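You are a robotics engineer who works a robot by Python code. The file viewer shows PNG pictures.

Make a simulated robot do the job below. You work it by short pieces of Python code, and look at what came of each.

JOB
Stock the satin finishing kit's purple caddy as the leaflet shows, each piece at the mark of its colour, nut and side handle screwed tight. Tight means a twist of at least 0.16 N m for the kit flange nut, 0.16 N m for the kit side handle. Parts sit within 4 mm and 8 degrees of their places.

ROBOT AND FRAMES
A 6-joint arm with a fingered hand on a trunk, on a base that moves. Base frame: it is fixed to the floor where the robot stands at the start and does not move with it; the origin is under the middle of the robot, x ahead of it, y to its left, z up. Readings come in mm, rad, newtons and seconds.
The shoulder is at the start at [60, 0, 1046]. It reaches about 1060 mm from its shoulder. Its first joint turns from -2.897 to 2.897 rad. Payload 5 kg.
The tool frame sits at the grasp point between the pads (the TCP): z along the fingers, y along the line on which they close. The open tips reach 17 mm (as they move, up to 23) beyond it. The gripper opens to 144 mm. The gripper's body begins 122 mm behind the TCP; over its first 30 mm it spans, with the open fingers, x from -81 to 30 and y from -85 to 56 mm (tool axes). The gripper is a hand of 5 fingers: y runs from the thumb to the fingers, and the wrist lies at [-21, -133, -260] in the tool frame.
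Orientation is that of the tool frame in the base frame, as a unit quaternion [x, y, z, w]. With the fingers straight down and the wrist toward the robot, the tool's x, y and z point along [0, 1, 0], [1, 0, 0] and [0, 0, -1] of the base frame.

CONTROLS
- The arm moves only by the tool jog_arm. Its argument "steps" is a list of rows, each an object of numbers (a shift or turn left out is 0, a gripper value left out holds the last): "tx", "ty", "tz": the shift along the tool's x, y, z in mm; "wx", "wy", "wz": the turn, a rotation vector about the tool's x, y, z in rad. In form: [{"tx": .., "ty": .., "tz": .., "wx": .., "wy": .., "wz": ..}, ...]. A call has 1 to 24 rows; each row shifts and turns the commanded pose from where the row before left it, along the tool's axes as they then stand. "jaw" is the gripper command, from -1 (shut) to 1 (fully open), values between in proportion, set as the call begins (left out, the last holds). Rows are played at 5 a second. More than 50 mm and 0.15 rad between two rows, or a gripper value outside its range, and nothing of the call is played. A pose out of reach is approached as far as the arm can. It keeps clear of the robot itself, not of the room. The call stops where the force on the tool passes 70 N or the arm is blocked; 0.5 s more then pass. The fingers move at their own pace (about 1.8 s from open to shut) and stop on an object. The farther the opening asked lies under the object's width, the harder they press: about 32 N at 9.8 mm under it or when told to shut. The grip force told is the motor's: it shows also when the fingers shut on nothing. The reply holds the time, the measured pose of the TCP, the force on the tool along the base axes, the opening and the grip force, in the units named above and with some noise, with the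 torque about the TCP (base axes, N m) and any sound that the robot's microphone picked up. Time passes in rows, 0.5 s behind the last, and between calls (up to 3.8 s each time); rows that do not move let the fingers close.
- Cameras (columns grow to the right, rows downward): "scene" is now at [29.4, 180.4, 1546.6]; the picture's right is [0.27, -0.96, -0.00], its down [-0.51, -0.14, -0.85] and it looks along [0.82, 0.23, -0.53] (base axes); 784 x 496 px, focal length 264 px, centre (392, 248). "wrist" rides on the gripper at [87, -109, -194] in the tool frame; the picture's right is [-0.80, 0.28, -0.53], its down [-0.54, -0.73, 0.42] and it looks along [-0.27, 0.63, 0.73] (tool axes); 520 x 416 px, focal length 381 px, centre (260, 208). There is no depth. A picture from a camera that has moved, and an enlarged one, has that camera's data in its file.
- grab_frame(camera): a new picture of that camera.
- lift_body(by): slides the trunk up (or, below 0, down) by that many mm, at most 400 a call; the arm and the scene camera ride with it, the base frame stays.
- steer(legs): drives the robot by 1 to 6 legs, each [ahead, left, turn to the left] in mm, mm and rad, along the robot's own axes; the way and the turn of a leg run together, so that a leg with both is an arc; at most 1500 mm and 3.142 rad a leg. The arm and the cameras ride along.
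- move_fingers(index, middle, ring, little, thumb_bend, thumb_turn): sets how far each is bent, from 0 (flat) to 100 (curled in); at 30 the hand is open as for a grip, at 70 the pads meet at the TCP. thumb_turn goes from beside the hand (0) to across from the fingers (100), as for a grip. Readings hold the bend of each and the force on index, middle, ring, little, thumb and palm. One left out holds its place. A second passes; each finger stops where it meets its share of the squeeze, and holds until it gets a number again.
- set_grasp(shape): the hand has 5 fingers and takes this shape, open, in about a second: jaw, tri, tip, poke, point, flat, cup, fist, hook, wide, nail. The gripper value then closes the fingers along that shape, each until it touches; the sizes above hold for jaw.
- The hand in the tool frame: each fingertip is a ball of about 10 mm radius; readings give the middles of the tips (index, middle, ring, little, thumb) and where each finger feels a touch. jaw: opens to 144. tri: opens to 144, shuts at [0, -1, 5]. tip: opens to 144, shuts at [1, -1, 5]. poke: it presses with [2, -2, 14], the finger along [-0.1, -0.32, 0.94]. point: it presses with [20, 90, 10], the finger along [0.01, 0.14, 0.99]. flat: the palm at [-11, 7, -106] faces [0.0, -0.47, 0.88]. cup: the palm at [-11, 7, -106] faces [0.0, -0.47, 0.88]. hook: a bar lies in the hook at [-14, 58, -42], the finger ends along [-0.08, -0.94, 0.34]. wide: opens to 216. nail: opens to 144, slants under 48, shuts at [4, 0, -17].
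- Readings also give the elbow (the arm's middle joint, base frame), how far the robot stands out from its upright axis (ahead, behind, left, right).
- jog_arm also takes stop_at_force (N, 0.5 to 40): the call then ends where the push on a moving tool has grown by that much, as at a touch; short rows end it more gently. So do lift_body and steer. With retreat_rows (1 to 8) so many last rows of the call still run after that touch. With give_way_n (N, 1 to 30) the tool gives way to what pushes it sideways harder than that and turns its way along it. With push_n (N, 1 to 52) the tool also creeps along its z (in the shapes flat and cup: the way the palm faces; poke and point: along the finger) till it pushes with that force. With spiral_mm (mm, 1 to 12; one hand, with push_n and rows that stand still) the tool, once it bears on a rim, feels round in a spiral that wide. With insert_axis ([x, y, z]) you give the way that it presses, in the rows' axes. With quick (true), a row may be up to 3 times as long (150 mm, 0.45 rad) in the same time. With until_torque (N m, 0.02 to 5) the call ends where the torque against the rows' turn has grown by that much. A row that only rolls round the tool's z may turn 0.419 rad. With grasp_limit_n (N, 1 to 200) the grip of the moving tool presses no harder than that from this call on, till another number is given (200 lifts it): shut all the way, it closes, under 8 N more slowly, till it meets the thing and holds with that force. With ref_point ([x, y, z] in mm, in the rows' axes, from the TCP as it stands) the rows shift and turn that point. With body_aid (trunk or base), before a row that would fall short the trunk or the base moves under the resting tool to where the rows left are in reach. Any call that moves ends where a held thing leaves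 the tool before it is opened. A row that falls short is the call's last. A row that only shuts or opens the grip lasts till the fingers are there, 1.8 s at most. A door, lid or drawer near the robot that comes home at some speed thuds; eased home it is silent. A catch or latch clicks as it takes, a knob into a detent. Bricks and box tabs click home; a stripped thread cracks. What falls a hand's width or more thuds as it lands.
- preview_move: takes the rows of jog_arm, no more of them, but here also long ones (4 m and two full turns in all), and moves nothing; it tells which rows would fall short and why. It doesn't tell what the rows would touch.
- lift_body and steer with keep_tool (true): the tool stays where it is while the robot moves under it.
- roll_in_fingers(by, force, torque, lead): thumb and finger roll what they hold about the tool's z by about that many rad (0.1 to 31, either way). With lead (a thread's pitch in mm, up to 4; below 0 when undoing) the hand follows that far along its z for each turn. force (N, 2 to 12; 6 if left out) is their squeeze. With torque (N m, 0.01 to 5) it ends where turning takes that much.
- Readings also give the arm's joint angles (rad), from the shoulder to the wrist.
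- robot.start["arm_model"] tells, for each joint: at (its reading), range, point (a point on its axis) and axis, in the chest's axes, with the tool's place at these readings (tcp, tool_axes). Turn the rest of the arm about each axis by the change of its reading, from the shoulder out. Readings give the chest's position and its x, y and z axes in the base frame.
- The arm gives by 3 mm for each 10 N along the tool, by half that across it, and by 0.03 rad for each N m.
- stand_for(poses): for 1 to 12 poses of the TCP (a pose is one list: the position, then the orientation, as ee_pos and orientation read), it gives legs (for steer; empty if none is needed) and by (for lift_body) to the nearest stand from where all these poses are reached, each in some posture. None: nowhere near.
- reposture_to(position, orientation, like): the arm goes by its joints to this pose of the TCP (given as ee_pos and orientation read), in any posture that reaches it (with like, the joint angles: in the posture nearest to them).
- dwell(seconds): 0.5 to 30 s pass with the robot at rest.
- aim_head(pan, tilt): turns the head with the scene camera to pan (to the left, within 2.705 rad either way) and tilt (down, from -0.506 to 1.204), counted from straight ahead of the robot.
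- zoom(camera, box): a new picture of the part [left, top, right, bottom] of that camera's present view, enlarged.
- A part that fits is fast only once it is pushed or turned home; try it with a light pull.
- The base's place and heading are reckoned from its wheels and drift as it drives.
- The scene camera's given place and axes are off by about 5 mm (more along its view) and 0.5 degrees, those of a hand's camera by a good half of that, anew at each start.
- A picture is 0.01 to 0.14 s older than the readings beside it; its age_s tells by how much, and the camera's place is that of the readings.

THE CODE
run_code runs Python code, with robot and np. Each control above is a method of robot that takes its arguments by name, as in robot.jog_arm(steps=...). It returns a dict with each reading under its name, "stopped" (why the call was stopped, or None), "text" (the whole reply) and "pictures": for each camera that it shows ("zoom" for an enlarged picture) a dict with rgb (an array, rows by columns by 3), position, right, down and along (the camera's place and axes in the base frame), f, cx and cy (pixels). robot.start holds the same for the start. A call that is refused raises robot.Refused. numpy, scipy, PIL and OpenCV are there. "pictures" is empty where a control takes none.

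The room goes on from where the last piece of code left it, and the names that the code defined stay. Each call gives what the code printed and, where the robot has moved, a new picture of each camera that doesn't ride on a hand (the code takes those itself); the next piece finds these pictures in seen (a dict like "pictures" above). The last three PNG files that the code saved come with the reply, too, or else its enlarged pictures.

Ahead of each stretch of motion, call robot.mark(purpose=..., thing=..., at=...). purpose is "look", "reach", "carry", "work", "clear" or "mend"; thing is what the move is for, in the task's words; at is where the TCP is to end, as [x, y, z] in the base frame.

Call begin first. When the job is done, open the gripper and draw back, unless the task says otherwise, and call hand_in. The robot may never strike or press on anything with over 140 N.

Request:
begin()

```text
The code runs in /workdir/runs/start0.
t: 0.0
ee_pos: [387.6, -331.9, 1174.6]
orientation: [0.706, 0.708, 0.0, 0.0]
force: [0.5, -0.8, -0.7]
moment: [-0.02, 0.02, -0.01]
grip_width: 143.7
finger_force: 0.0
shape: jaw
bend: [30.0, 30.0, 30.0, 30.0, 30.0, 97.0]
finger forces: [0.0, 0.0, 0.1, 0.1, 0.0, 0.0]
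fingertips: [[9.5, 80.9, 5.0], [-16.0, 82.0, 5.7], [-39.0, 82.9, -0.4], [-62.1, 79.8, -26.0], [0.4, -82.2, 2.9]]
joint angles: [1.066, -0.134, 0.0, 1.721, 0.15, 1.501, -1.6]
elbow: [58.3, 7.6, 1404.0]
trunk travel left (down, up): [-455.0, 135.0]
robot x, y, heading: [-2.2, -3.7, -0.0]
stands out: [495.0, 319.0, 319.0, 420.0]
chest position: [0.7, -0.6, 1045.9]
chest axes: [[1.0, 0.0, -0.0002], [0.0, 1.0, 0.0003], [0.0002, -0.0003, 1.0]]
head pan, tilt: [0.276, 0.559]
at 0 s; pictures: scene
```

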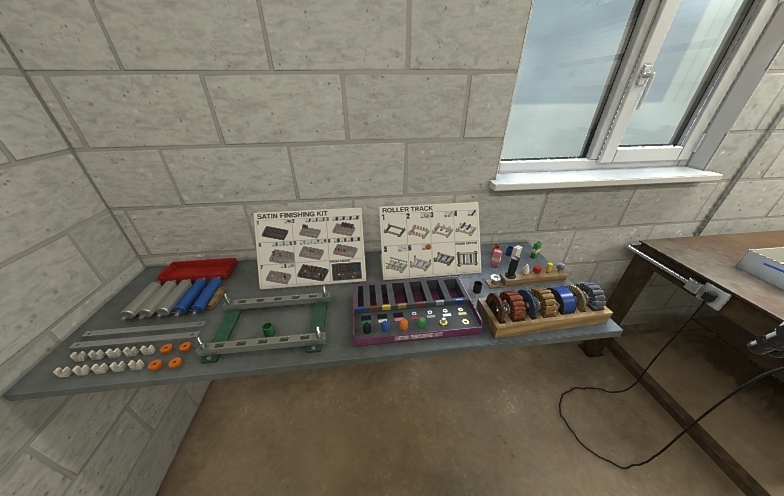

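```python
from PIL import Image
import json
print(robot.start.keys())
print(robot.start['arm_model'])
def sv(p,name):
    Image.fromarray(p['rgb']).save(name)
def Z(box,name,cam='scene'):
    r=robot.zoom(camera=cam,box=box)
    p=r['pictures']['zoom']; sv(p,name); return p
z1=Z([245,200,375,295],'z1.png')
z2=Z([345,265,495,355],'z2.png')
z3=Z([470,230,620,345],'z3.png')
print(z1['rgb'].shape, {k:v for k,v in z1.items() if k!='rgb'})
```

```text
dict_keys(['stopped', 'text', 't', 'ee_pos', 'orientation', 'force', 'moment', 'grip_width', 'finger_force', 'shape', 'bend', 'finger forces', 'fingertips', 'joint angles', 'elbow', 'trunk travel left (down, up)', 'robot x, y, heading', 'stands out', 'chest position', 'chest axes', 'head pan, tilt', 'pictures', 'arm_model'])
{'at': [1.06692, -0.13456, 0.0, 1.72037, 0.14975, 1.50029, -1.60047], 'range': [[-2.86234, 2.86234], [-1.46608, 2.05949], [0.0, 0.0], [0.03491, 2.56563], [-2.86234, 2.86234], [-2.86234, 2.86234], [-3.00197, 3.00197]], 'point': [[59.8, 0.3, -171.4], [59.8, 0.4, 0.3], [52.9, 12.9, 105.4], [55.6, 8.1, 356.0], [119.2, -107.4, 393.2], [253.9, -351.7, 389.2], [296.0, -351.7, 333.3]], 'axis': [[0.0002, -0.0003, -1.0], [0.8757, 0.4828, 0.0], [0.0, 0.0, 0.0], [0.8757, 0.4828, 0.0], [0.4827, -0.8757, -0.0146], [0.9922, -0.0263, 0.1218], [0.6021, -0.0008, -0.7984]], 'slides': [False, False, False, False, False, False, False], 'tcp': [387.3, -330.6, 129.0], 'tool_axes': [[0.0006, 1.0, -0.0005], [1.0, -0.0006, 0.0004], [0.0004, -0.0005, -1.0]]}
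(496, 784, 3) {'position': array([  29.4,  180.4, 1546.6]), 'right': array([ 2.716e-01, -9.624e-01, -4.000e-04]), 'down': array([-0.5101, -0.1436, -0.848 ]), 'along': array([ 0.8161,  0.2305, -0.5299]), 'f': 1376.6, 'cx': 820.1, 'cy': 250.6, 'age_s': 0.025}
at 0 s; pictures: z1.png, z2.png, z3.png
```

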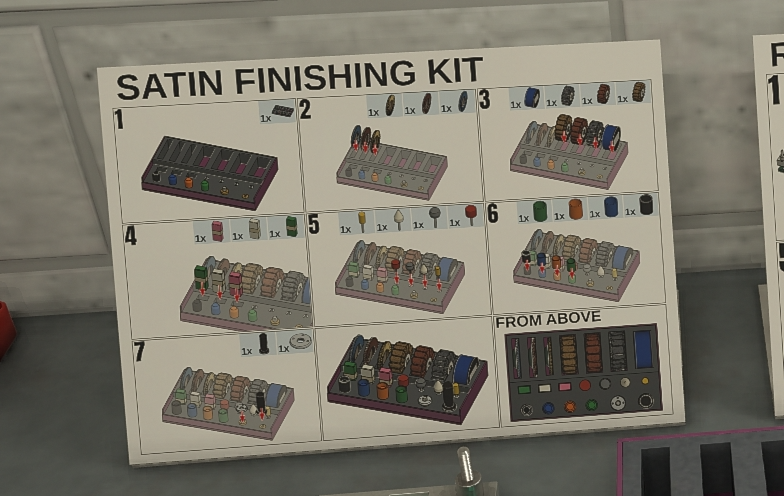

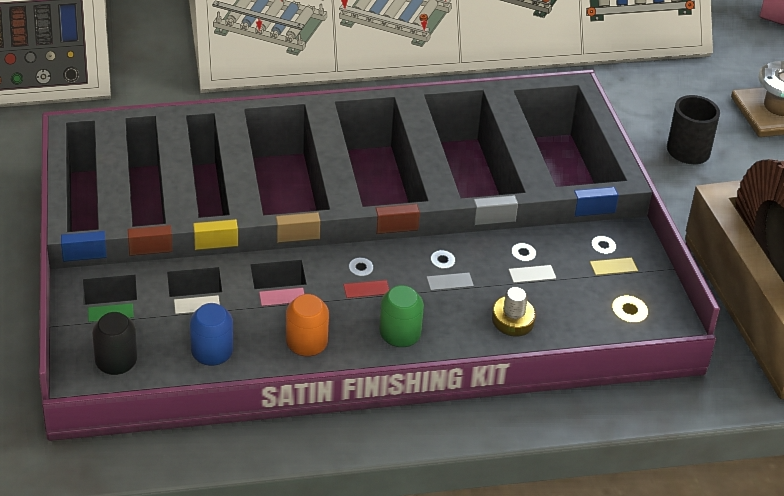

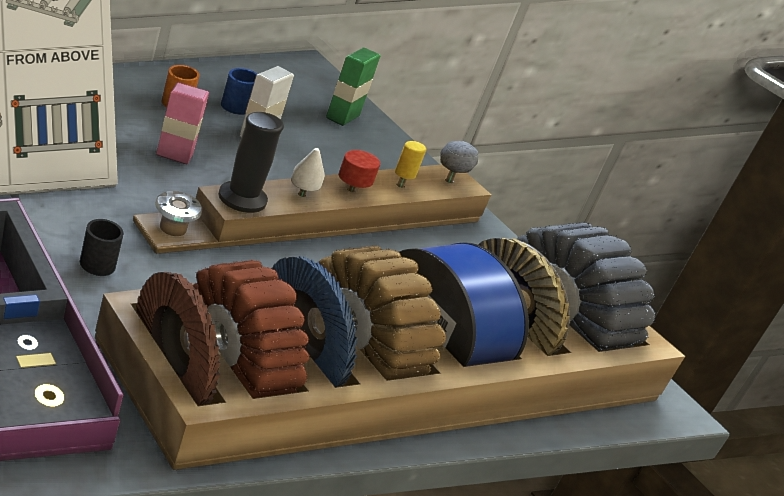

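```python
a=Z([255,212,315,252],'z1.png')
b=Z([305,210,365,250],'z2.png')
c=Z([305,248,365,288],'z3.png')
```

```text
at 0 s; pictures: z1.png, z2.png, z3.png
```

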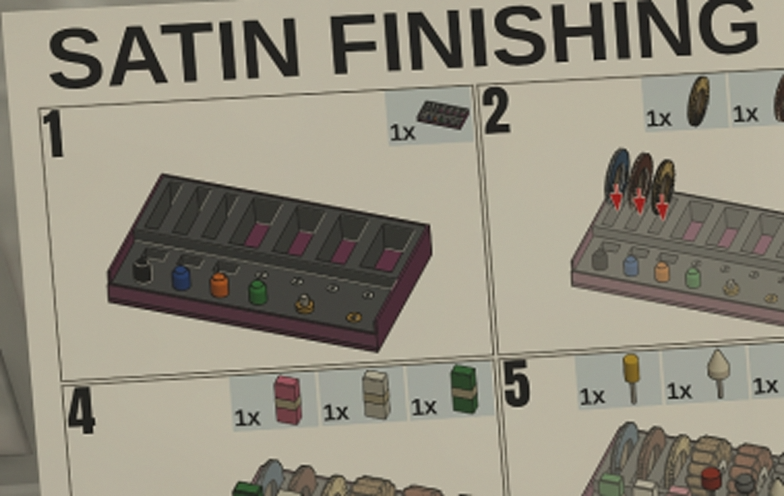

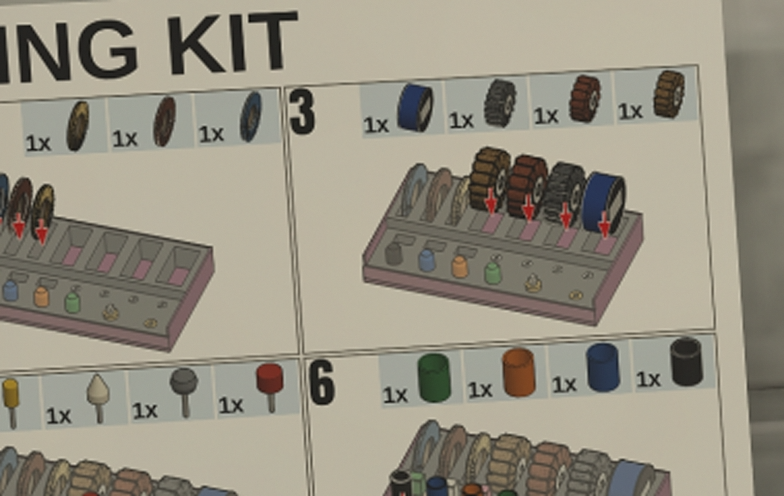

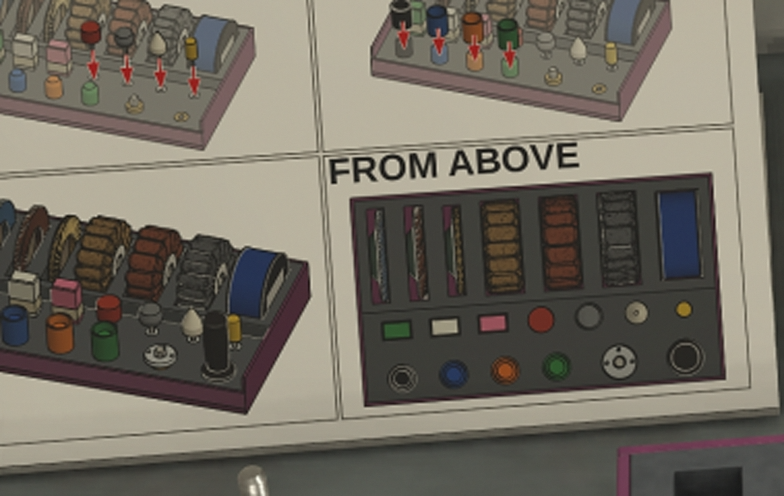

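```python
a=Z([255,250,315,290],'z1.png')
b=Z([480,235,570,295],'z2.png')
c=Z([475,275,615,345],'z3.png')
```

```text
at 0 s; pictures: z1.png, z2.png, z3.png
```

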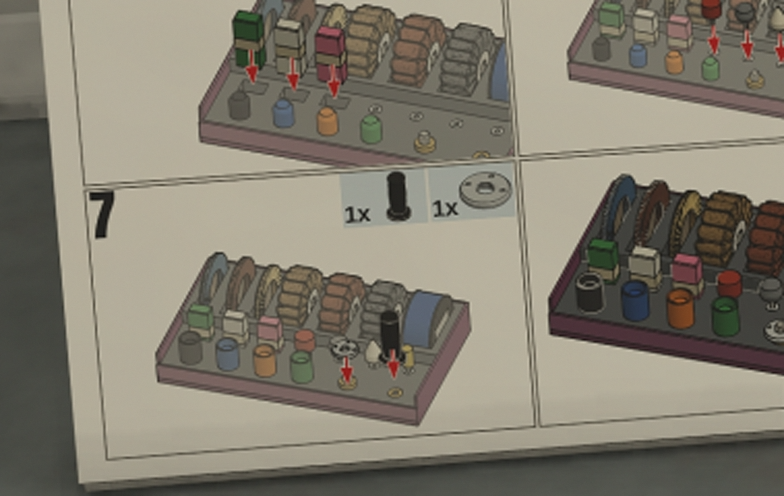

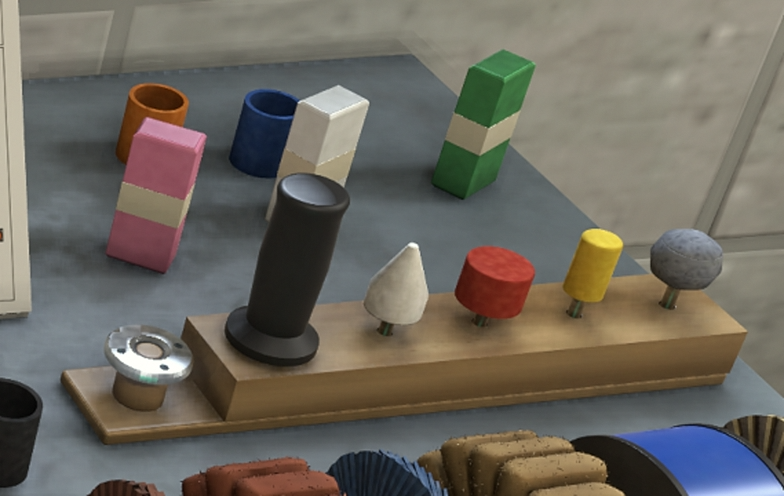

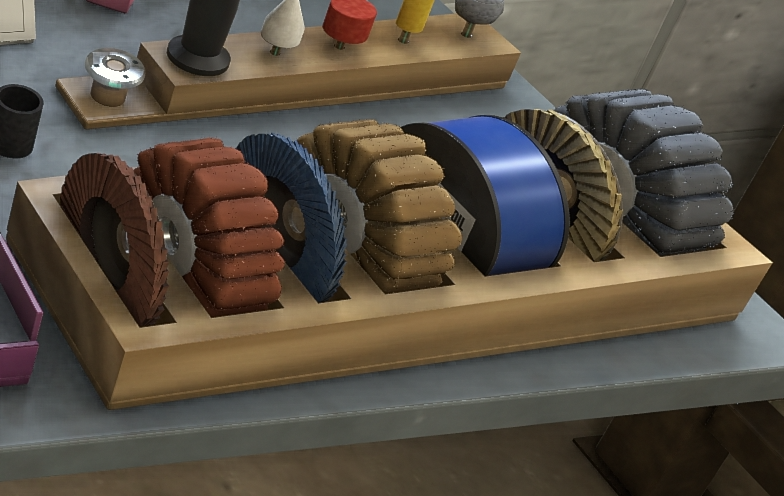

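```python
a=Z([190,275,340,370],'z1.png')
b=Z([0,240,250,400],'z2.png')
r=robot.grab_frame(camera='wrist'); w0=r['pictures']['wrist']; sv(w0,'z3.png')
print({k:v for k,v in w0.items() if k!='rgb'})
s0=robot.start['pictures']['scene']; print({k:v for k,v in s0.items() if k!='rgb'})
print(r['text'])
```

```text
{'position': array([ 279. , -242.3, 1368.5]), 'right': array([ 0.2829, -0.7972,  0.5333]), 'down': array([-0.7258, -0.5414, -0.4244]), 'along': array([ 0.6271, -0.267 , -0.7318]), 'f': 381.0, 'cx': 260.0, 'cy': 208.0, 'age_s': 0.044}
{'position': array([  29.4,  180.4, 1546.6]), 'right': array([ 2.716e-01, -9.624e-01, -4.000e-04]), 'down': array([-0.5101, -0.1436, -0.848 ]), 'along': array([ 0.8161,  0.2305, -0.5299]), 'f': 263.7, 'cx': 392.0, 'cy': 248.0, 'age_s': 0.025}
taken
at 0 s; pictures: z1.png, z2.png, z3.png
```

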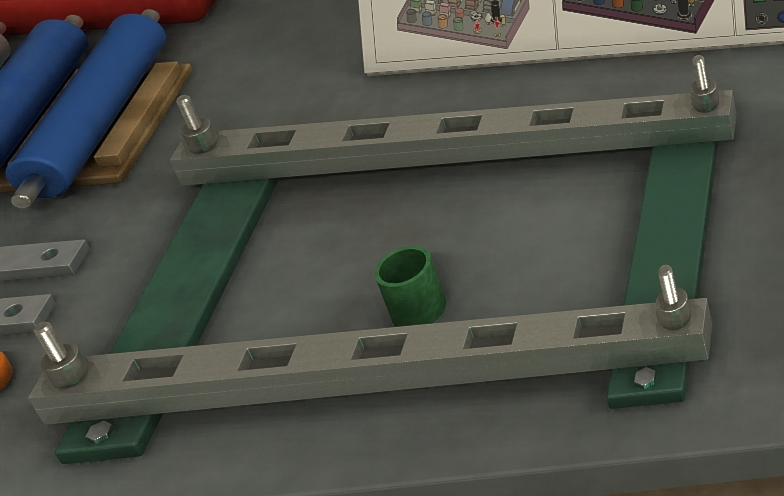

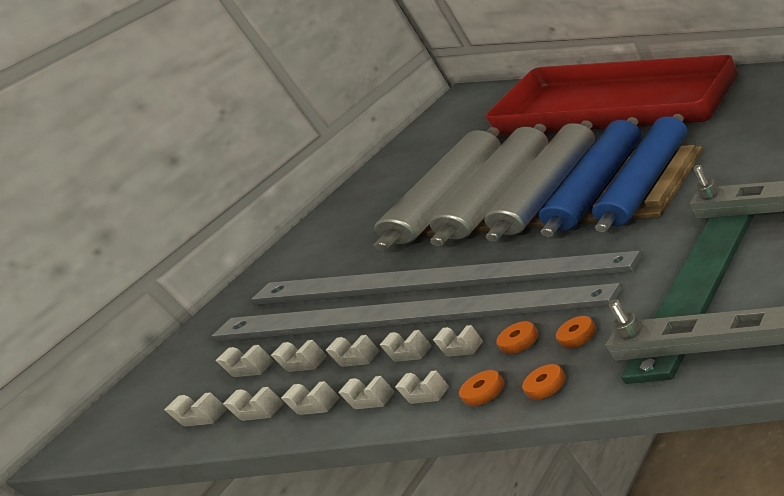

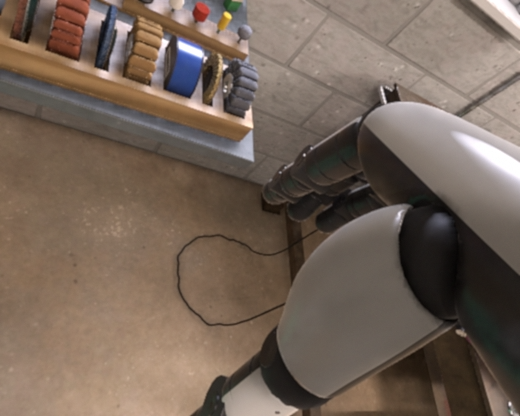

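```python
wa=Z([150,0,290,112],'z1.png','wrist')
wb=Z([170,80,290,176],'z2.png','wrist')
sa=Z([550,270,630,345],'z3.png')
for p in (wa,wb,sa): print(p['rgb'].shape,p['f'],p['cx'],p['cy'])
```

```text
(416, 520, 3) 1415.0 408.6 772.6
(416, 520, 3) 1650.9 390.0 554.7
(496, 784, 3) 1743.7 -917.4 -145.5
at 0 s; pictures: z1.png, z2.png, z3.png
```

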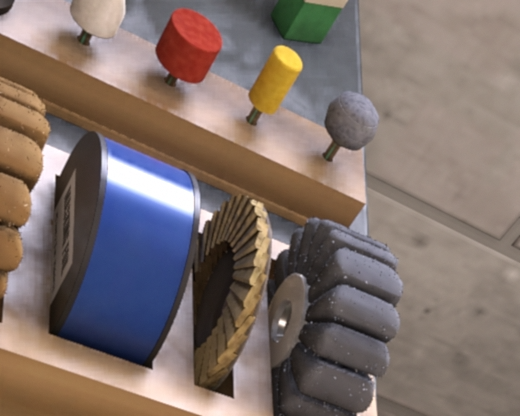

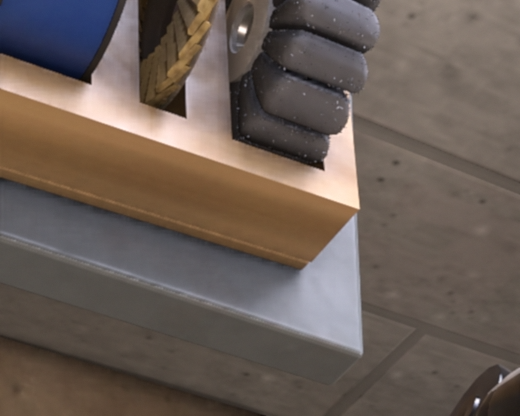

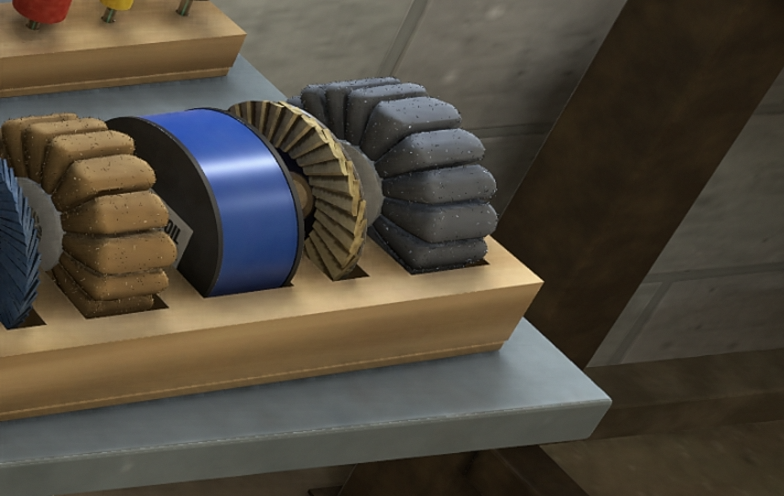

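```python
def ray(p,u,v):
    d=np.array(p['along'])+np.array(p['right'])*(u-p['cx'])/p['f']+np.array(p['down'])*(v-p['cy'])/p['f']
    return np.array(p['position'],float), d/np.linalg.norm(d)
def tri(*obs):
    A=np.zeros((3,3));b=np.zeros(3);rs=[ray(*o) for o in obs]
    for o,d in rs:
        M=np.eye(3)-np.outer(d,d);A+=M;b+=M@o
    x=np.linalg.solve(A,b)
    return x.round(1),[round(float(np.linalg.norm(np.cross(x-o,d))),1) for o,d in rs]
def onz(p,u,v,z):
    o,d=ray(p,u,v); return (o+d*(z-o[2])/d[2]).round(1)
def proj(p,X):
    d=np.array(X,float)-p['position']; z=d@p['along']
    return np.array([p['cx']+p['f']*(d@p['right'])/z, p['cy']+p['f']*(d@p['down'])/z])
print('bench corner',tri((wb,361,353),(sa,611,400)))
print('rack top corner',tri((wb,359,209),(sa,543,282)))
print('rack bot corner',tri((wb,302,268),(sa,499,349)))
print('block top corner',tri((wa,364,204),(sa,246,34)))
print('grey stem',tri((wa,328,158),(sa,184,12)))
print('yellow stem',tri((wa,252,122),(sa,108,20)))
```

```text
bench corner (array([ 787.1, -376.2,  874.3]), [1.1, 1.1])
rack top corner (array([ 808.2, -337.2,  921.3]), [0.5, 0.5])
rack bot corner (array([ 808.5, -336.1,  874.7]), [0.9, 0.9])
block top corner (array([1008.9, -261.8,  905.6]), [0.7, 0.7])
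grey stem (array([1022.4, -231.5,  905.7]), [0.8, 0.8])
yellow stem (array([1006.4, -187.4,  902.8]), [0.4, 0.4])
at 0 s; pictures: none, as the robot has not moved
```

```python
ZT=875
for n,(u,v) in dict(benchFL=(3,394),benchFR=(622,329),benchBR=(527,240),benchBL=(147,265)).items(): print(n,onz(s0,u,v,ZT))
print('caddy bot FL',onz(z2,49,440,ZT),'FR',onz(z2,704,374,ZT))
for h in (20,25,30,55,60): print(h,'caddy FL top',onz(z2,45,401,ZT+h),'FR',onz(z2,713,336,ZT+h),'BL',onz(z2,43,114,ZT+h),'BR',onz(z2,594,71,ZT+h))
print('rack FL',onz(z3,175,468,ZT),'FR',onz(z3,661,401,ZT), 'BLtop',onz(z3,104,292,921))
print('green sleeve',onz(a,417,305,ZT))
print('black',onz(z3,99,264,ZT),'orange',onz(z3,178,100,ZT),'blue',onz(z3,238,104,ZT))
print('pink',onz(z3,177,152,ZT),'green',onz(z3,344,117,ZT))
print('leaflet1',onz(z1,130,465,ZT),onz(z1,685,425,ZT))
print('leaflet2',onz(z2,201,93,ZT),onz(z2,712,55,ZT))
print('floor',onz(s0,215,380,0),onz(s0,157,495,0), onz(s0,590,355,0))
```

```text
benchFL [ 118.8 1236.5  875. ]
benchFR [ 790.7 -374.2  875. ]
benchBR [1321.8 -162.9  875. ]
benchBL [ 639.7 1462.7  875. ]
caddy bot FL [494.1 429.3 875. ] FR [645.1  66.8 875. ]
20 caddy FL top [504.2 434.4 895. ] FR [657.8  65.  895. ] BL [740.4 535.3 895. ] BR [901.3 150.9 895. ]
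25 caddy FL top [500.5 432.4 900. ] FR [652.9  65.9 900. ] BL [734.9 532.5 900. ] BR [894.6 151.2 900. ]
30 caddy FL top [496.9 430.5 905. ] FR [648.1  66.8 905. ] BL [729.5 529.8 905. ] BR [887.9 151.4 905. ]
55 caddy FL top [478.7 420.7 930. ] FR [624.   71.2 930. ] BL [702.2 516.2 930. ] BR [854.5 152.5 930. ]
60 caddy FL top [475.  418.8 935. ] FR [619.2  72.1 935. ] BL [696.8 513.5 935. ] BR [847.8 152.7 935. ]
rack FL [640.1  22.  875. ] FR [ 806.8 -338.9  875. ] BLtop [762.8  79.5 921. ]
green sleeve [467.6 706.4 875. ]
black [852.7  76.5 875. ] orange [1150.3   -3.5  875. ] blue [1159.5  -65.1  875. ]
pink [1049.     2.1  875. ] green [1163.2 -170.5  875. ]
leaflet1 [638.8 881.2 875. ] [793.2 503.7 875. ]
leaflet2 [818.3 439.  875. ] [974.6  60.7 875. ]
floor [ 642.9 1484.6    0. ] [ 141.9 1294.5    0. ] [1467.7 -793.2   -0. ]
at 0 s; pictures: none, as the robot has not moved
```

```python
import pickle
TH=np.radians(22.64)
Uv=np.array([np.cos(TH),np.sin(TH),0]);Vv=np.array([-np.sin(TH),np.cos(TH),0]);Zv=np.array([0,0,1.])
RB=np.array([Uv,Vv,Zv]).T
def B(X): return (RB.T@np.array(X,float)).round(1)
def W(X): return RB@np.array(X,float)
def zz(box,cam='scene'): return robot.zoom(camera=cam,box=box)['pictures']['zoom']
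A={}
for n,box in dict(cadL=[345,270,476,353],cadR=[390,265,521,348],rack=[480,265,611,348],rackR=[500,265,631,348],small=[465,228,596,311],green=[200,285,331,368],leaf=[245,207,376,290]).items():
    A[n]=zz(box)
A['w1']=zz([0,0,140,112],'wrist');A['w2']=zz([100,0,240,112],'wrist');A['w3']=wa;A['w4']=wb
sv(A['w1'],'z1.png');sv(A['w2'],'z2.png');sv(A['rack'],'z3.png')
for n,uv in dict(brownL=(140,326),brownR=(176,321),redL=(209,317),redR=(286,308),blueL=(318,303),blueR=(351,299),tanL=(384,294),tanR=(447,286),rollL=(484,276),rollR=(563,266),yelL=(592,262),yelR=(621,258),greyL=(664,255),greyR=(727,247),FL=(125,351),FR=(772,263),BL=(17,182),brownBL=(55,194)).items():
    pass
c=zz([475,275,615,345])
for n,uv in dict(brownL=(140,326),brownR=(176,321),redL=(209,317),redR=(286,308),blueL=(318,303),blueR=(351,299),tanL=(384,294),tanR=(447,286),rollL=(484,276),rollR=(563,266),yelL=(592,262),yelR=(621,258),greyL=(664,255),greyR=(727,247),FL=(125,351),FR=(772,263),BL=(17,182),brownBL=(55,194)).items():
    print(n,B(onz(c,*uv,921)))
```

```text
brownL [ 614.8 -240.5  921. ]
brownR [ 615.8 -261.7  921. ]
redL [ 616.3 -281.2  921. ]
redR [ 617.4 -326.8  921. ]
blueL [ 618.7 -346.6  921. ]
blueR [ 619.1 -366.5  921. ]
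tanL [ 620.5 -387.   921. ]
tanR [ 621.7 -425.8  921. ]
rollL [ 626.2 -451.6  921. ]
rollR [ 628.  -501.5  921. ]
yelL [ 628.8 -520.2  921. ]
yelR [ 629.6 -539.   921. ]
greyL [ 628.8 -565.4  921. ]
greyR [ 630.2 -606.7  921. ]
FL [ 599.3 -224.4  921. ]
FR [ 615.7 -622.1  921. ]
BL [ 732.3 -218.6  921. ]
brownBL [ 719.4 -237.3  921. ]
at 0 s; pictures: z1.png, z2.png, z3.png
```

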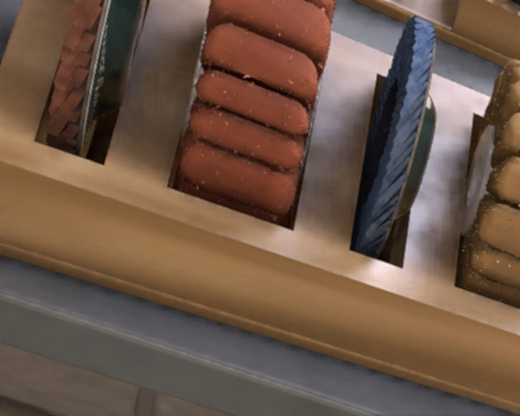

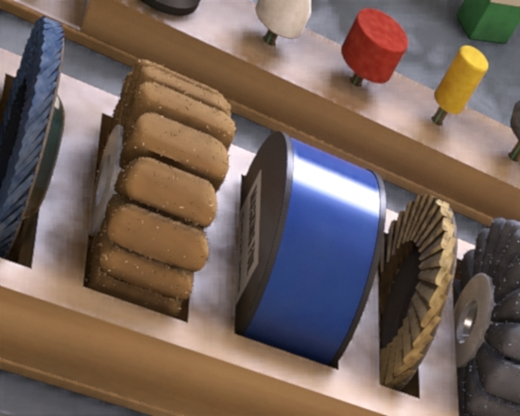

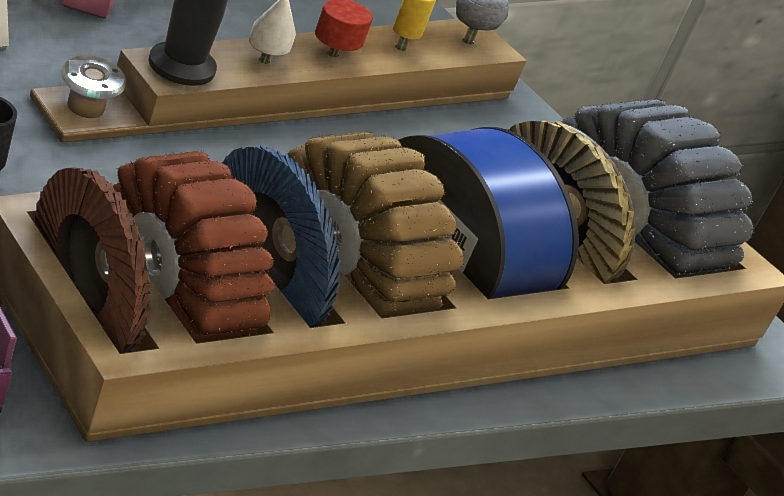

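```python
a=Z([328,260,366,284],'z1.png')
b=Z([290,215,330,240],'z2.png')
c2=Z([295,258,335,283],'z3.png')
from scipy.spatial.transform import Rotation as Rot
AM=robot.start['arm_model']
JI=[0,1,3,4,5,6]
def fk_chest(q7,allpts=False):
    R=np.eye(3);t=np.zeros(3);pts=[]
    for i in range(7):
        ax=np.array(AM['axis'][i]);p=np.array(AM['point'][i])
        pts.append(R@p+t)
        if np.linalg.norm(ax)<.5: continue
        Ri=Rot.from_rotvec(ax/np.linalg.norm(ax)*(q7[i]-AM['at'][i])).as_matrix()
        t=R@(p-Ri@p)+t;R=R@Ri
    P=R@np.array(AM['tcp'])+t;Rt=R@np.array(AM['tool_axes']).T
    return (P,Rt,pts) if allpts else (P,Rt)
print(fk_chest(robot.start['joint angles'],True))
print(fk_chest([0,0,0,0,0,0,0],True))
```

```text
(array([ 387.6377501 , -329.98684875,  128.51691184]), array([[-2.70465705e-05,  1.00000026e+00,  6.14818167e-05],
       [ 9.99998944e-01,  2.67455978e-05,  1.64999629e-03],
       [ 1.64975479e-03,  6.12260336e-05, -9.99998842e-01]]), [array([  59.8,    0.3, -171.4]), array([59.79995537,  0.40003157,  0.29999998]), array([ 52.91695222,  12.84218026, 105.40797876]), array([ 55.68930488,   7.92188005, 356.00485565]), array([ 119.41691183, -107.55821738,  393.047928  ]), array([ 254.33919605, -351.72986058,  388.71596769]), array([ 296.42022367, -351.58328878,  332.80187616])])
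(array([ 109.64096493,   21.93446018, 1052.30134007]), array([[ 1.44459063e-04, -7.98793371e-01,  6.01605619e-01],
       [ 1.00000025e+00,  2.95973122e-04,  1.53366972e-04],
       [-3.00496176e-04,  6.01605837e-01,  7.98793506e-01]]), [array([  59.8,    0.3, -171.4]), array([59.73977662,  0.40499426,  0.29998646]), array([ 59.70740075,   0.43269769, 106.36538225]), array([ 98.82319224,   0.56094521, 353.95501937]), array([ 59.66877166,   0.53590953, 485.24089341]), array([5.95302623e+01, 6.47383073e-01, 7.64243668e+02]), array([5.95686736e+01, 6.19237419e-01, 8.34223792e+02])])
at 0 s; pictures: z1.png, z2.png, z3.png
```

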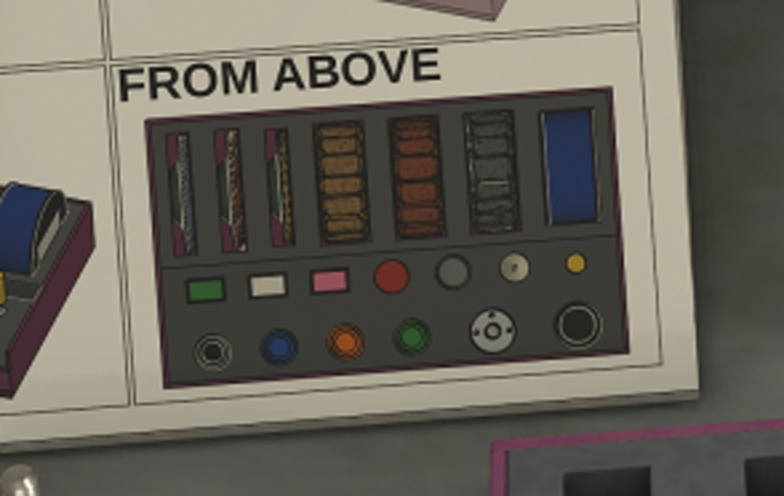

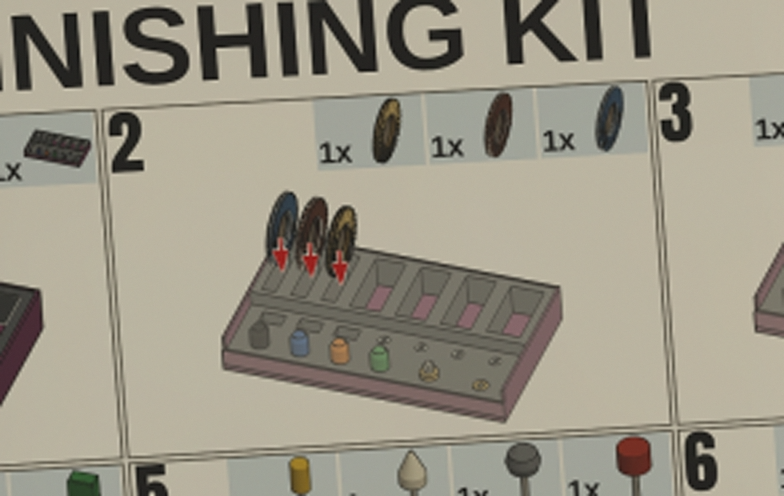

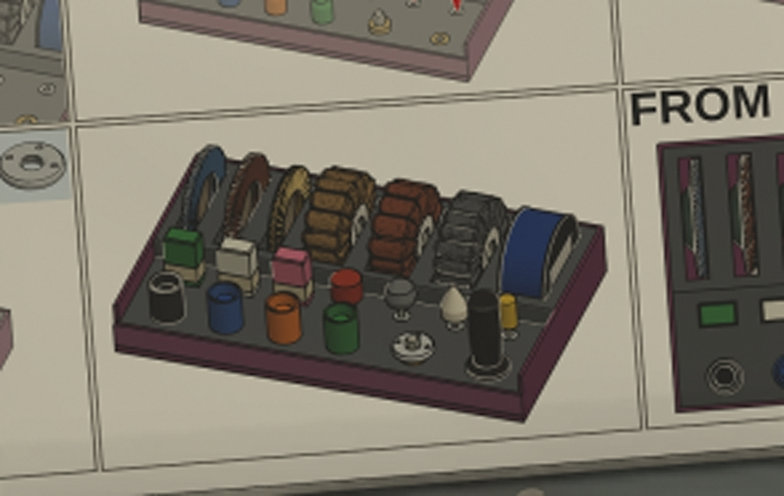

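```python
from scipy.optimize import least_squares
LO=np.array([AM['range'][i][0] for i in JI]);HI=np.array([AM['range'][i][1] for i in JI])
def q7(q): return [q[0],q[1],0,q[2],q[3],q[4],q[5]]
def Rdown(phi):  # tool rotation in bench axes, y axis at angle phi from U toward V
    y=np.array([np.cos(phi),np.sin(phi),0]);z=np.array([0,0,-1.]);return np.array([np.cross(y,z),y,z]).T
def ik(P,R,q0):
    def f(q):
        p,r=fk_chest(q7(q));return np.r_[(p-P)/200,Rot.from_matrix(r@R.T).as_rotvec()]
    s=least_squares(f,np.clip(q0,LO+1e-3,HI-1e-3),bounds=(LO,HI));return s.x,np.linalg.norm(s.fun)*200
tasks=[('discY',(680,-531,975),-90),('discB',(670,-356,975),-90),('discBr',(668,-251,975),-90),('slot1',(785,180,975),90),('slot3',(785,95,975),90),
('grey',(680,-586,950),0),('slot7',(785,-145,950),0),('gbar',(1008,-605,930),-45),('pbar',(970,-402,930),0),('osl',(1060,-446,900),0),('gsl',(703,472,900),45),
('handle',(650,-145,980),0),('handle',(650,-145,980),90),('handle',(650,-145,980),-90),('nut',(650,-75,920),0),('nut',(650,-75,920),90),('nut',(650,-75,920),-90),('bar1',(700,170,950),-90),('bar1',(700,170,950),90),('pt',(700,-145,950),-90),('pt',(700,-145,950),90)]
for Ur,Vr,zc in [(200,-200,1046)]:
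  for n,p,ph in tasks:
    P=np.array(p)-[Ur,Vr,zc];az=np.arctan2(P[1],P[0]-60)
    q,e=ik(P,Rdown(np.radians(ph)),[-az,0.3,1.6,0,1.0,-1.57])
    print(n,ph,q.round(2),round(e,1))
print('cord',tri((w0,177,265),(s0,559,405)))
```

```text
discY -90 [ 0.46  0.08  1.99 -1.04  1.06  1.25] 0.0
discB -90 [ 0.06 -0.07  2.16 -1.1   1.34  1.48] 0.0
discBr -90 [-0.21 -0.06  2.14 -1.11  1.53  1.6 ] 0.0
slot1 90 [-0.42  0.49  1.43  0.35  1.22 -1.79] 0.0
slot3 90 [-0.29  0.41  1.56  0.35  1.28 -1.95] 0.0
grey 0 [ 0.96  0.24  1.85  0.51  0.93 -1.68] 0.0
slot7 0 [-0.08 -0.03  2.18 -0.25  0.41  0.1 ] 0.0
gbar -45 [ 0.47  0.93  0.82 -0.51  0.91  0.2 ] 0.0
pbar 0 [ 0.37  0.58  1.4   0.23  0.68 -0.82] 0.0
osl 0 [ 0.38  0.95  0.86  0.11  0.87 -0.79] 0.0
gsl 45 [-1.    0.77  1.18 -0.4   0.67  0.2 ] 0.0
handle 0 [-0.13 -0.48  2.49 -0.31  0.58  0.1 ] 0.0
handle 90 [ 0.19  0.    2.06  0.21  1.53 -2.47] 0.0
handle -90 [-0.47 -0.01  2.08 -1.1   1.72  1.7 ] 0.0
nut 0 [-0.38 -0.32  2.54 -0.75  0.45  0.79] 0.0
nut 90 [ 0.02  0.06  2.16  0.4   1.27 -2.37] 0.0
nut -90 [-0.61  0.16  2.04 -1.02  1.65  1.9 ] 0.0
bar1 -90 [-1.06  0.27  2.11 -1.23  1.1  -3.  ] 182.2
bar1 90 [-0.47  0.29  1.78  0.48  1.05 -1.81] 0.0
pt -90 [-0.42  0.14  1.98 -1.08  1.63  1.73] 0.0
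pt 90 [ 0.17  0.17  1.95  0.25  1.47 -2.46] 0.0
cord (array([ 926.4, -462.8,  139.9]), [32.8, 32.8])
at 0 s; pictures: none, as the robot has not moved
```

```python
tgt=W([175,-195,0])-np.array([-2.2,-3.7,0]);th=TH
M=np.array([[np.sin(th),-(1-np.cos(th))],[1-np.cos(th),np.sin(th)]])/th
al=np.linalg.solve(M,tgt[:2]);print(al)
robot.mark(purpose='reach',thing='satin finishing kit caddy and wheel rack',at=(W([175+387.6,-195-331.9,1174.6])).round(0).tolist())
r=robot.steer(legs=[[float(al[0]),float(al[1]),float(th)]]);print(r['text'])
r=robot.aim_head(pan=-0.25,tilt=0.85);print(r['text'])
```

```text
[ 214.14575697 -154.66408875]
t: 1.9
ee_pos: [715.7, -271.5, 1174.2]
orientation: [0.559, 0.829, -0.001, -0.001]
force: [-1.1, -0.3, 0.8]
moment: [-0.01, -0.04, 0.01]
grip_width: 143.6
finger_force: 0.1
shape: jaw
bend: [30.0, 30.0, 30.0, 30.0, 30.0, 97.0]
finger forces: [0.0, 0.0, 0.1, 0.1, 0.1, 0.0]
fingertips: [[9.5, 80.9, 5.0], [-16.0, 82.0, 5.7], [-39.0, 82.9, -0.4], [-60.6, 80.2, -26.5], [0.4, -82.2, 2.9]]
joint angles: [1.066, -0.134, 0.0, 1.719, 0.147, 1.503, -1.599]
elbow: [282.8, -82.1, 1402.9]
trunk travel left (down, up): [-455.0, 135.0]
robot x, y, heading: [234.7, -110.8, 0.385]
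stands out: [495.0, 319.0, 319.0, 420.0]
chest position: [233.2, -110.8, 1045.8]
chest axes: [[0.9264, 0.3765, 0.0002], [-0.3765, 0.9264, 0.0001], [-0.0001, -0.0002, 1.0]]
head pan, tilt: [0.276, 0.559]
t: 3.3
ee_pos: [717.8, -273.0, 1173.5]
orientation: [0.559, 0.829, 0.0, 0.0]
force: [-0.1, 0.5, 1.2]
moment: [-0.01, 0.02, 0.0]
grip_width: 143.6
finger_force: 0.0
shape: jaw
bend: [30.0, 30.0, 30.0, 30.0, 30.0, 97.0]
finger forces: [0.0, 0.0, 0.1, 0.1, 0.0, 0.0]
fingertips: [[9.5, 80.9, 5.0], [-16.0, 82.0, 5.7], [-39.0, 82.9, -0.4], [-60.6, 80.2, -26.5], [0.4, -82.2, 2.9]]
joint angles: [1.066, -0.134, 0.0, 1.721, 0.15, 1.501, -1.6]
elbow: [282.8, -82.1, 1402.9]
trunk travel left (down, up): [-455.0, 135.0]
robot x, y, heading: [234.8, -110.9, 0.385]
stands out: [495.0, 319.0, 319.0, 420.0]
chest position: [233.3, -110.0, 1044.9]
chest axes: [[0.9266, 0.3759, -0.0002], [-0.3759, 0.9266, 0.0004], [0.0003, -0.0003, 1.0]]
head pan, tilt: [-0.25, 0.852]
at 3 s; pictures: scene
```

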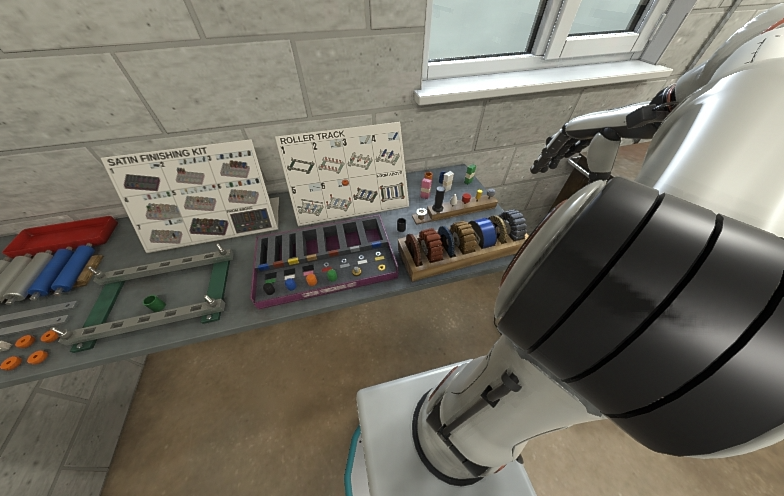

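```python
s1=seen['scene'];print({k:v for k,v in s1.items() if k!='rgb'})
S={}
for n,box in dict(cadL=[240,222,371,305],cadR=[285,210,416,293],rack=[395,200,526,283],small=[390,155,521,238],green=[90,260,221,343],leaf=[165,170,296,253]).items():
    S[n]=zz(box)
S['cad']=zz([245,210,405,312])
w1=robot.grab_frame(camera='wrist')['pictures']['wrist'];print({k:v for k,v in w1.items() if k!='rgb'})
sv(S['cad'],'z1.png');sv(S['rack'],'z2.png');sv(w1,'z3.png')
```

```text
{'position': array([ 199.2,   21.4, 1521. ]), 'right': array([ 1.353e-01, -9.908e-01, -3.000e-04]), 'down': array([-0.7456, -0.1016, -0.6587]), 'along': array([ 0.6526,  0.0893, -0.7524]), 'f': 263.7, 'cx': 392.0, 'cy': 248.0, 'age_s': 0.025}
{'position': array([ 584.1, -231.4, 1367.4]), 'right': array([ 0.5612, -0.6312,  0.5355]), 'down': array([-0.4694, -0.7755, -0.4222]), 'along': array([ 0.6817, -0.0144, -0.7315]), 'f': 381.0, 'cx': 260.0, 'cy': 208.0, 'age_s': 0.044}
at 3 s; pictures: z1.png, z2.png, z3.png
```

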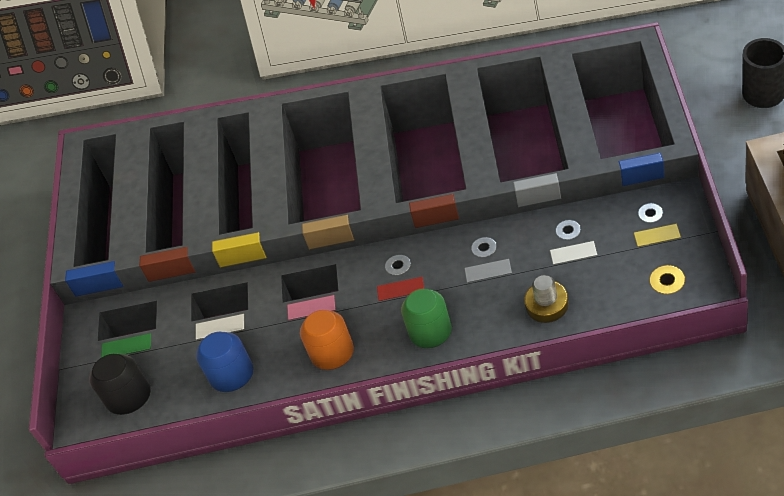

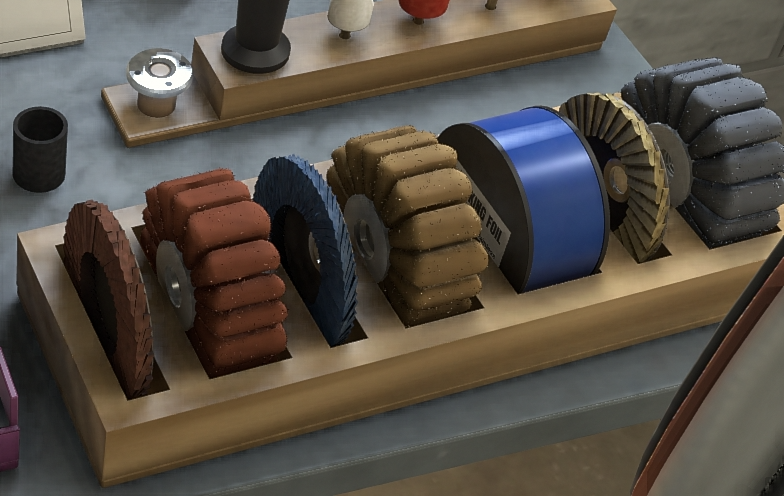

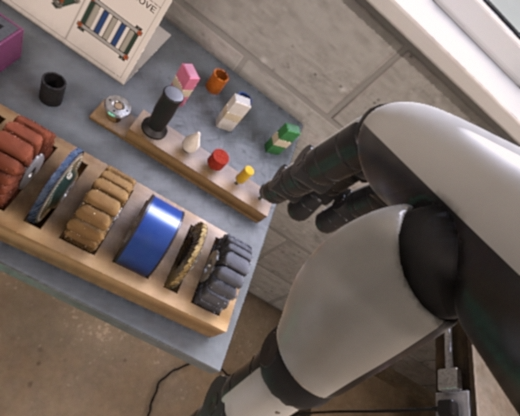

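```python
for n,box in dict(wa=[0,100,140,212],wb=[0,170,140,282],wc=[110,180,250,292],wd=[140,230,280,342],we=[70,50,210,162],wf=[170,90,310,202],wg=[0,10,140,122],wh=[130,290,250,386]).items():
    S[n]=zz(box,'wrist'); print(n,S[n]['position'],S[n]['along'])
for n in ['cadL','cadR','rack']: print(S[n]['position'],S[n]['along'])
sv(S['we'],'z1.png');sv(S['wf'],'z2.png');sv(S['small'],'z3.png')
rr=robot.grab_frame(camera='wrist');print(rr.keys())
```

```text
wa [ 584.1 -231.4 1367.4] [ 0.6817 -0.0144 -0.7315]
wb [ 584.1 -231.4 1367.4] [ 0.6817 -0.0144 -0.7315]
wc [ 584.1 -231.4 1367.4] [ 0.6817 -0.0144 -0.7315]
wd [ 584.1 -231.4 1367.4] [ 0.6817 -0.0144 -0.7315]
we [ 584.1 -231.4 1367.4] [ 0.6817 -0.0144 -0.7315]
wf [ 584.1 -231.4 1367.4] [ 0.6817 -0.0144 -0.7315]
wg [ 584.1 -231.4 1367.4] [ 0.6817 -0.0144 -0.7315]
wh [ 584.1 -231.4 1367.4] [ 0.6817 -0.0144 -0.7315]
[ 199.2   21.4 1521. ] [ 0.6526  0.0893 -0.7524]
[ 199.2   21.4 1521. ] [ 0.6526  0.0893 -0.7524]
[ 199.2   21.4 1521. ] [ 0.6526  0.0893 -0.7524]
dict_keys(['stopped', 'text', 'taken', 'pictures'])
at 3 s; pictures: z1.png, z2.png, z3.png
```

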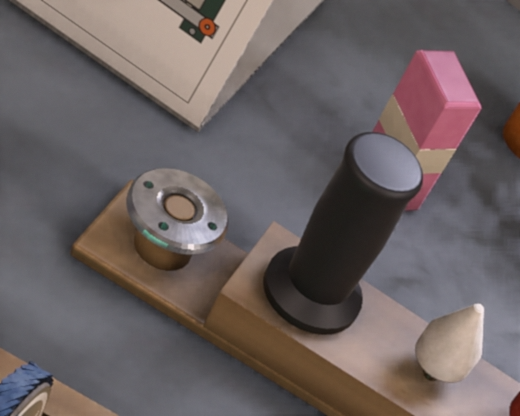

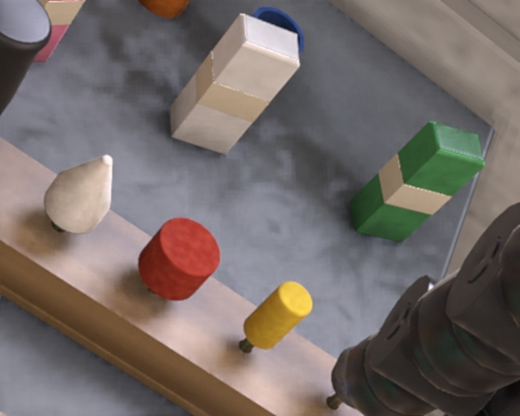

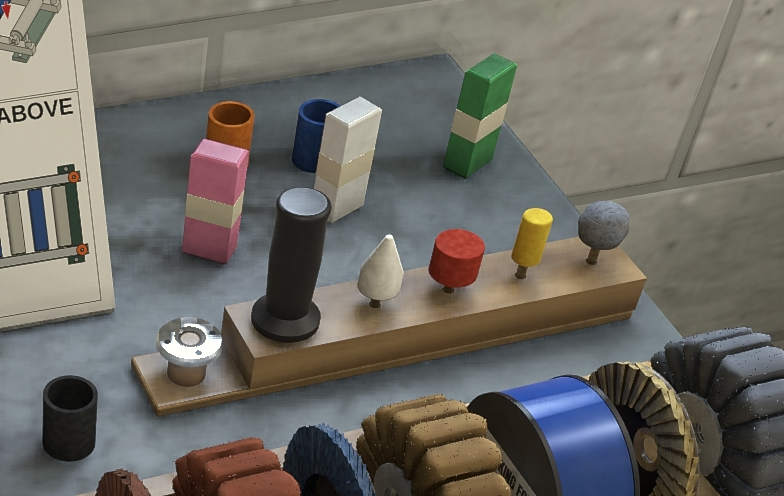

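```python
sv(S['wb'],'z1.png');sv(S['wc'],'z2.png');sv(S['wd'],'z3.png')
```

```text
at 3 s; pictures: z1.png, z2.png, z3.png
```

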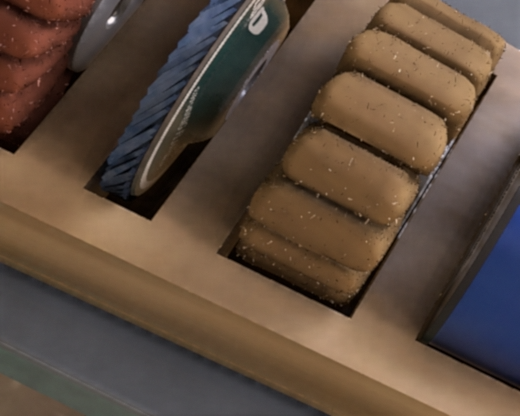

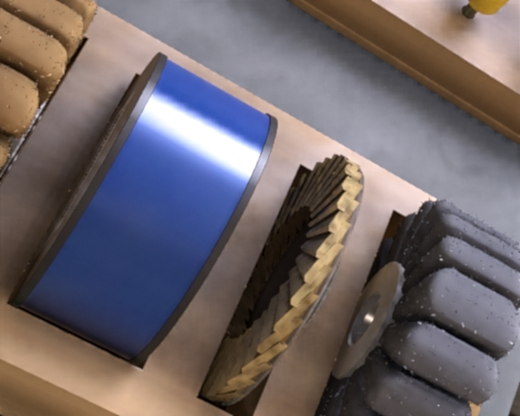

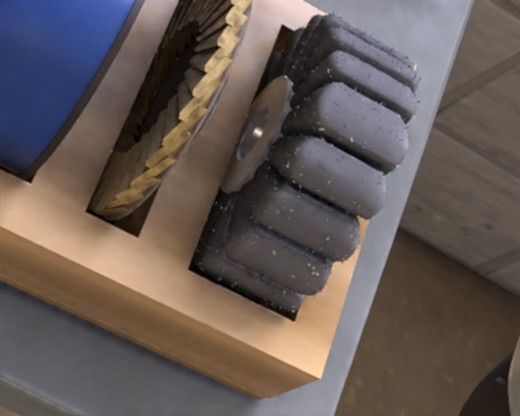

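```python
sv(S['wa'],'z1.png');sv(S['wg'],'z2.png');sv(S['wh'],'z3.png')
```

```text
at 3 s; pictures: z1.png, z2.png, z3.png
```

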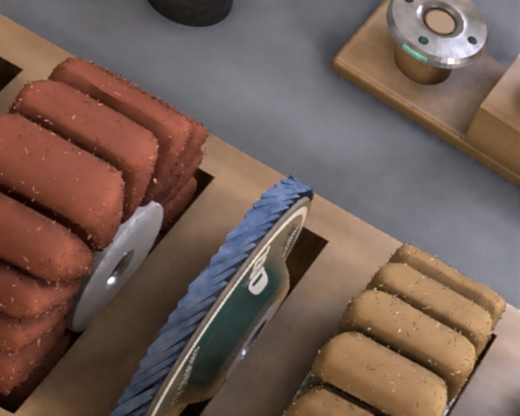

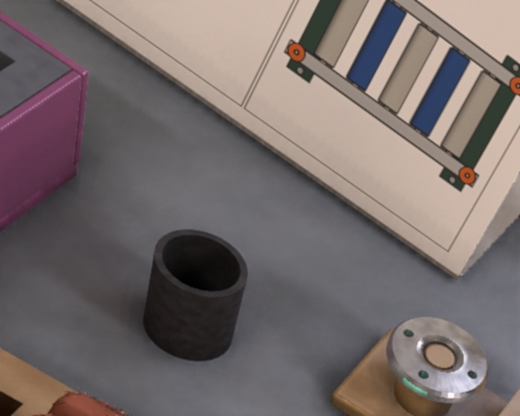

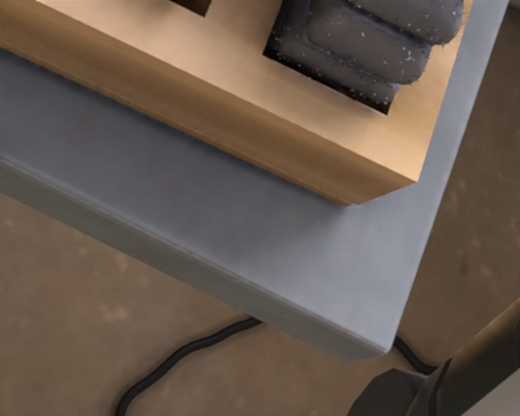

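```python
sv(A['small'],'z1.png');sv(A['cadL'],'z2.png');sv(A['cadR'],'z3.png')
```

```text
at 3 s; pictures: z1.png, z2.png, z3.png
```

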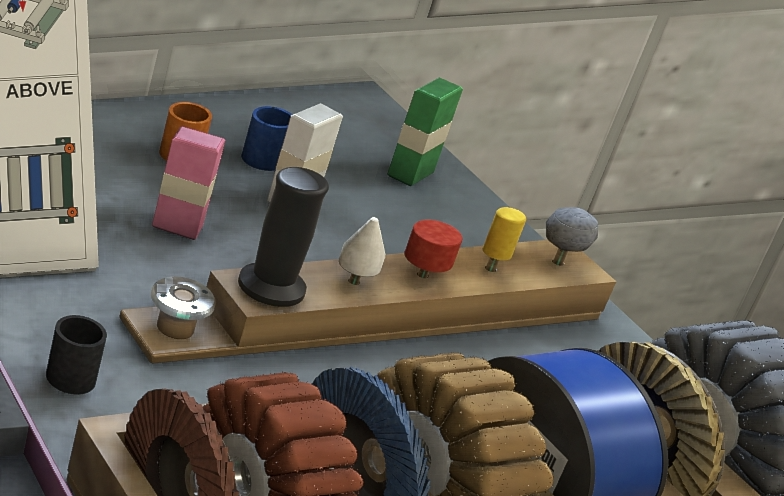

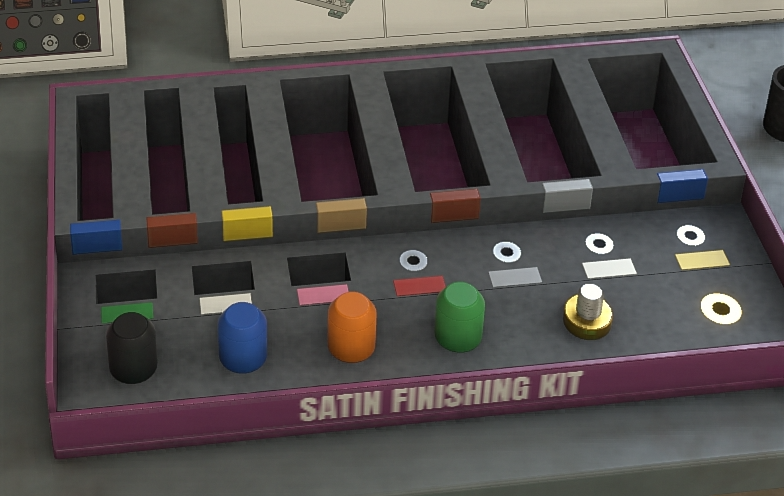

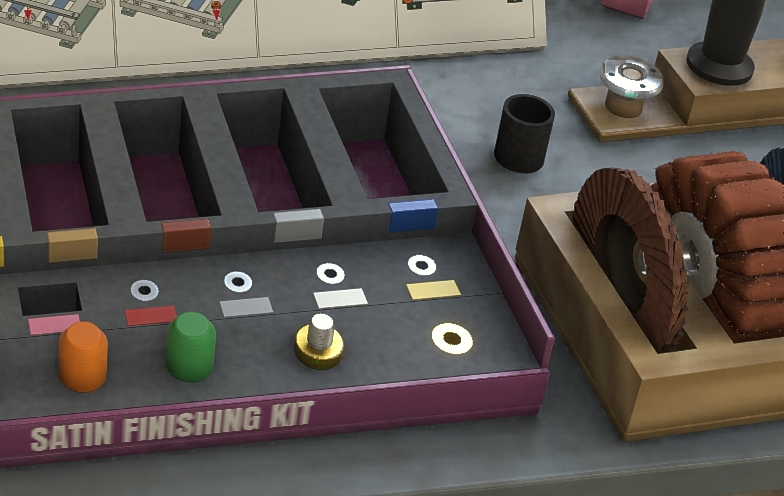

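```python
sv(S['cadL'],'z1.png');sv(S['cadR'],'z2.png');sv(S['leaf'],'z3.png')
```

```text
at 3 s; pictures: z1.png, z2.png, z3.png
```

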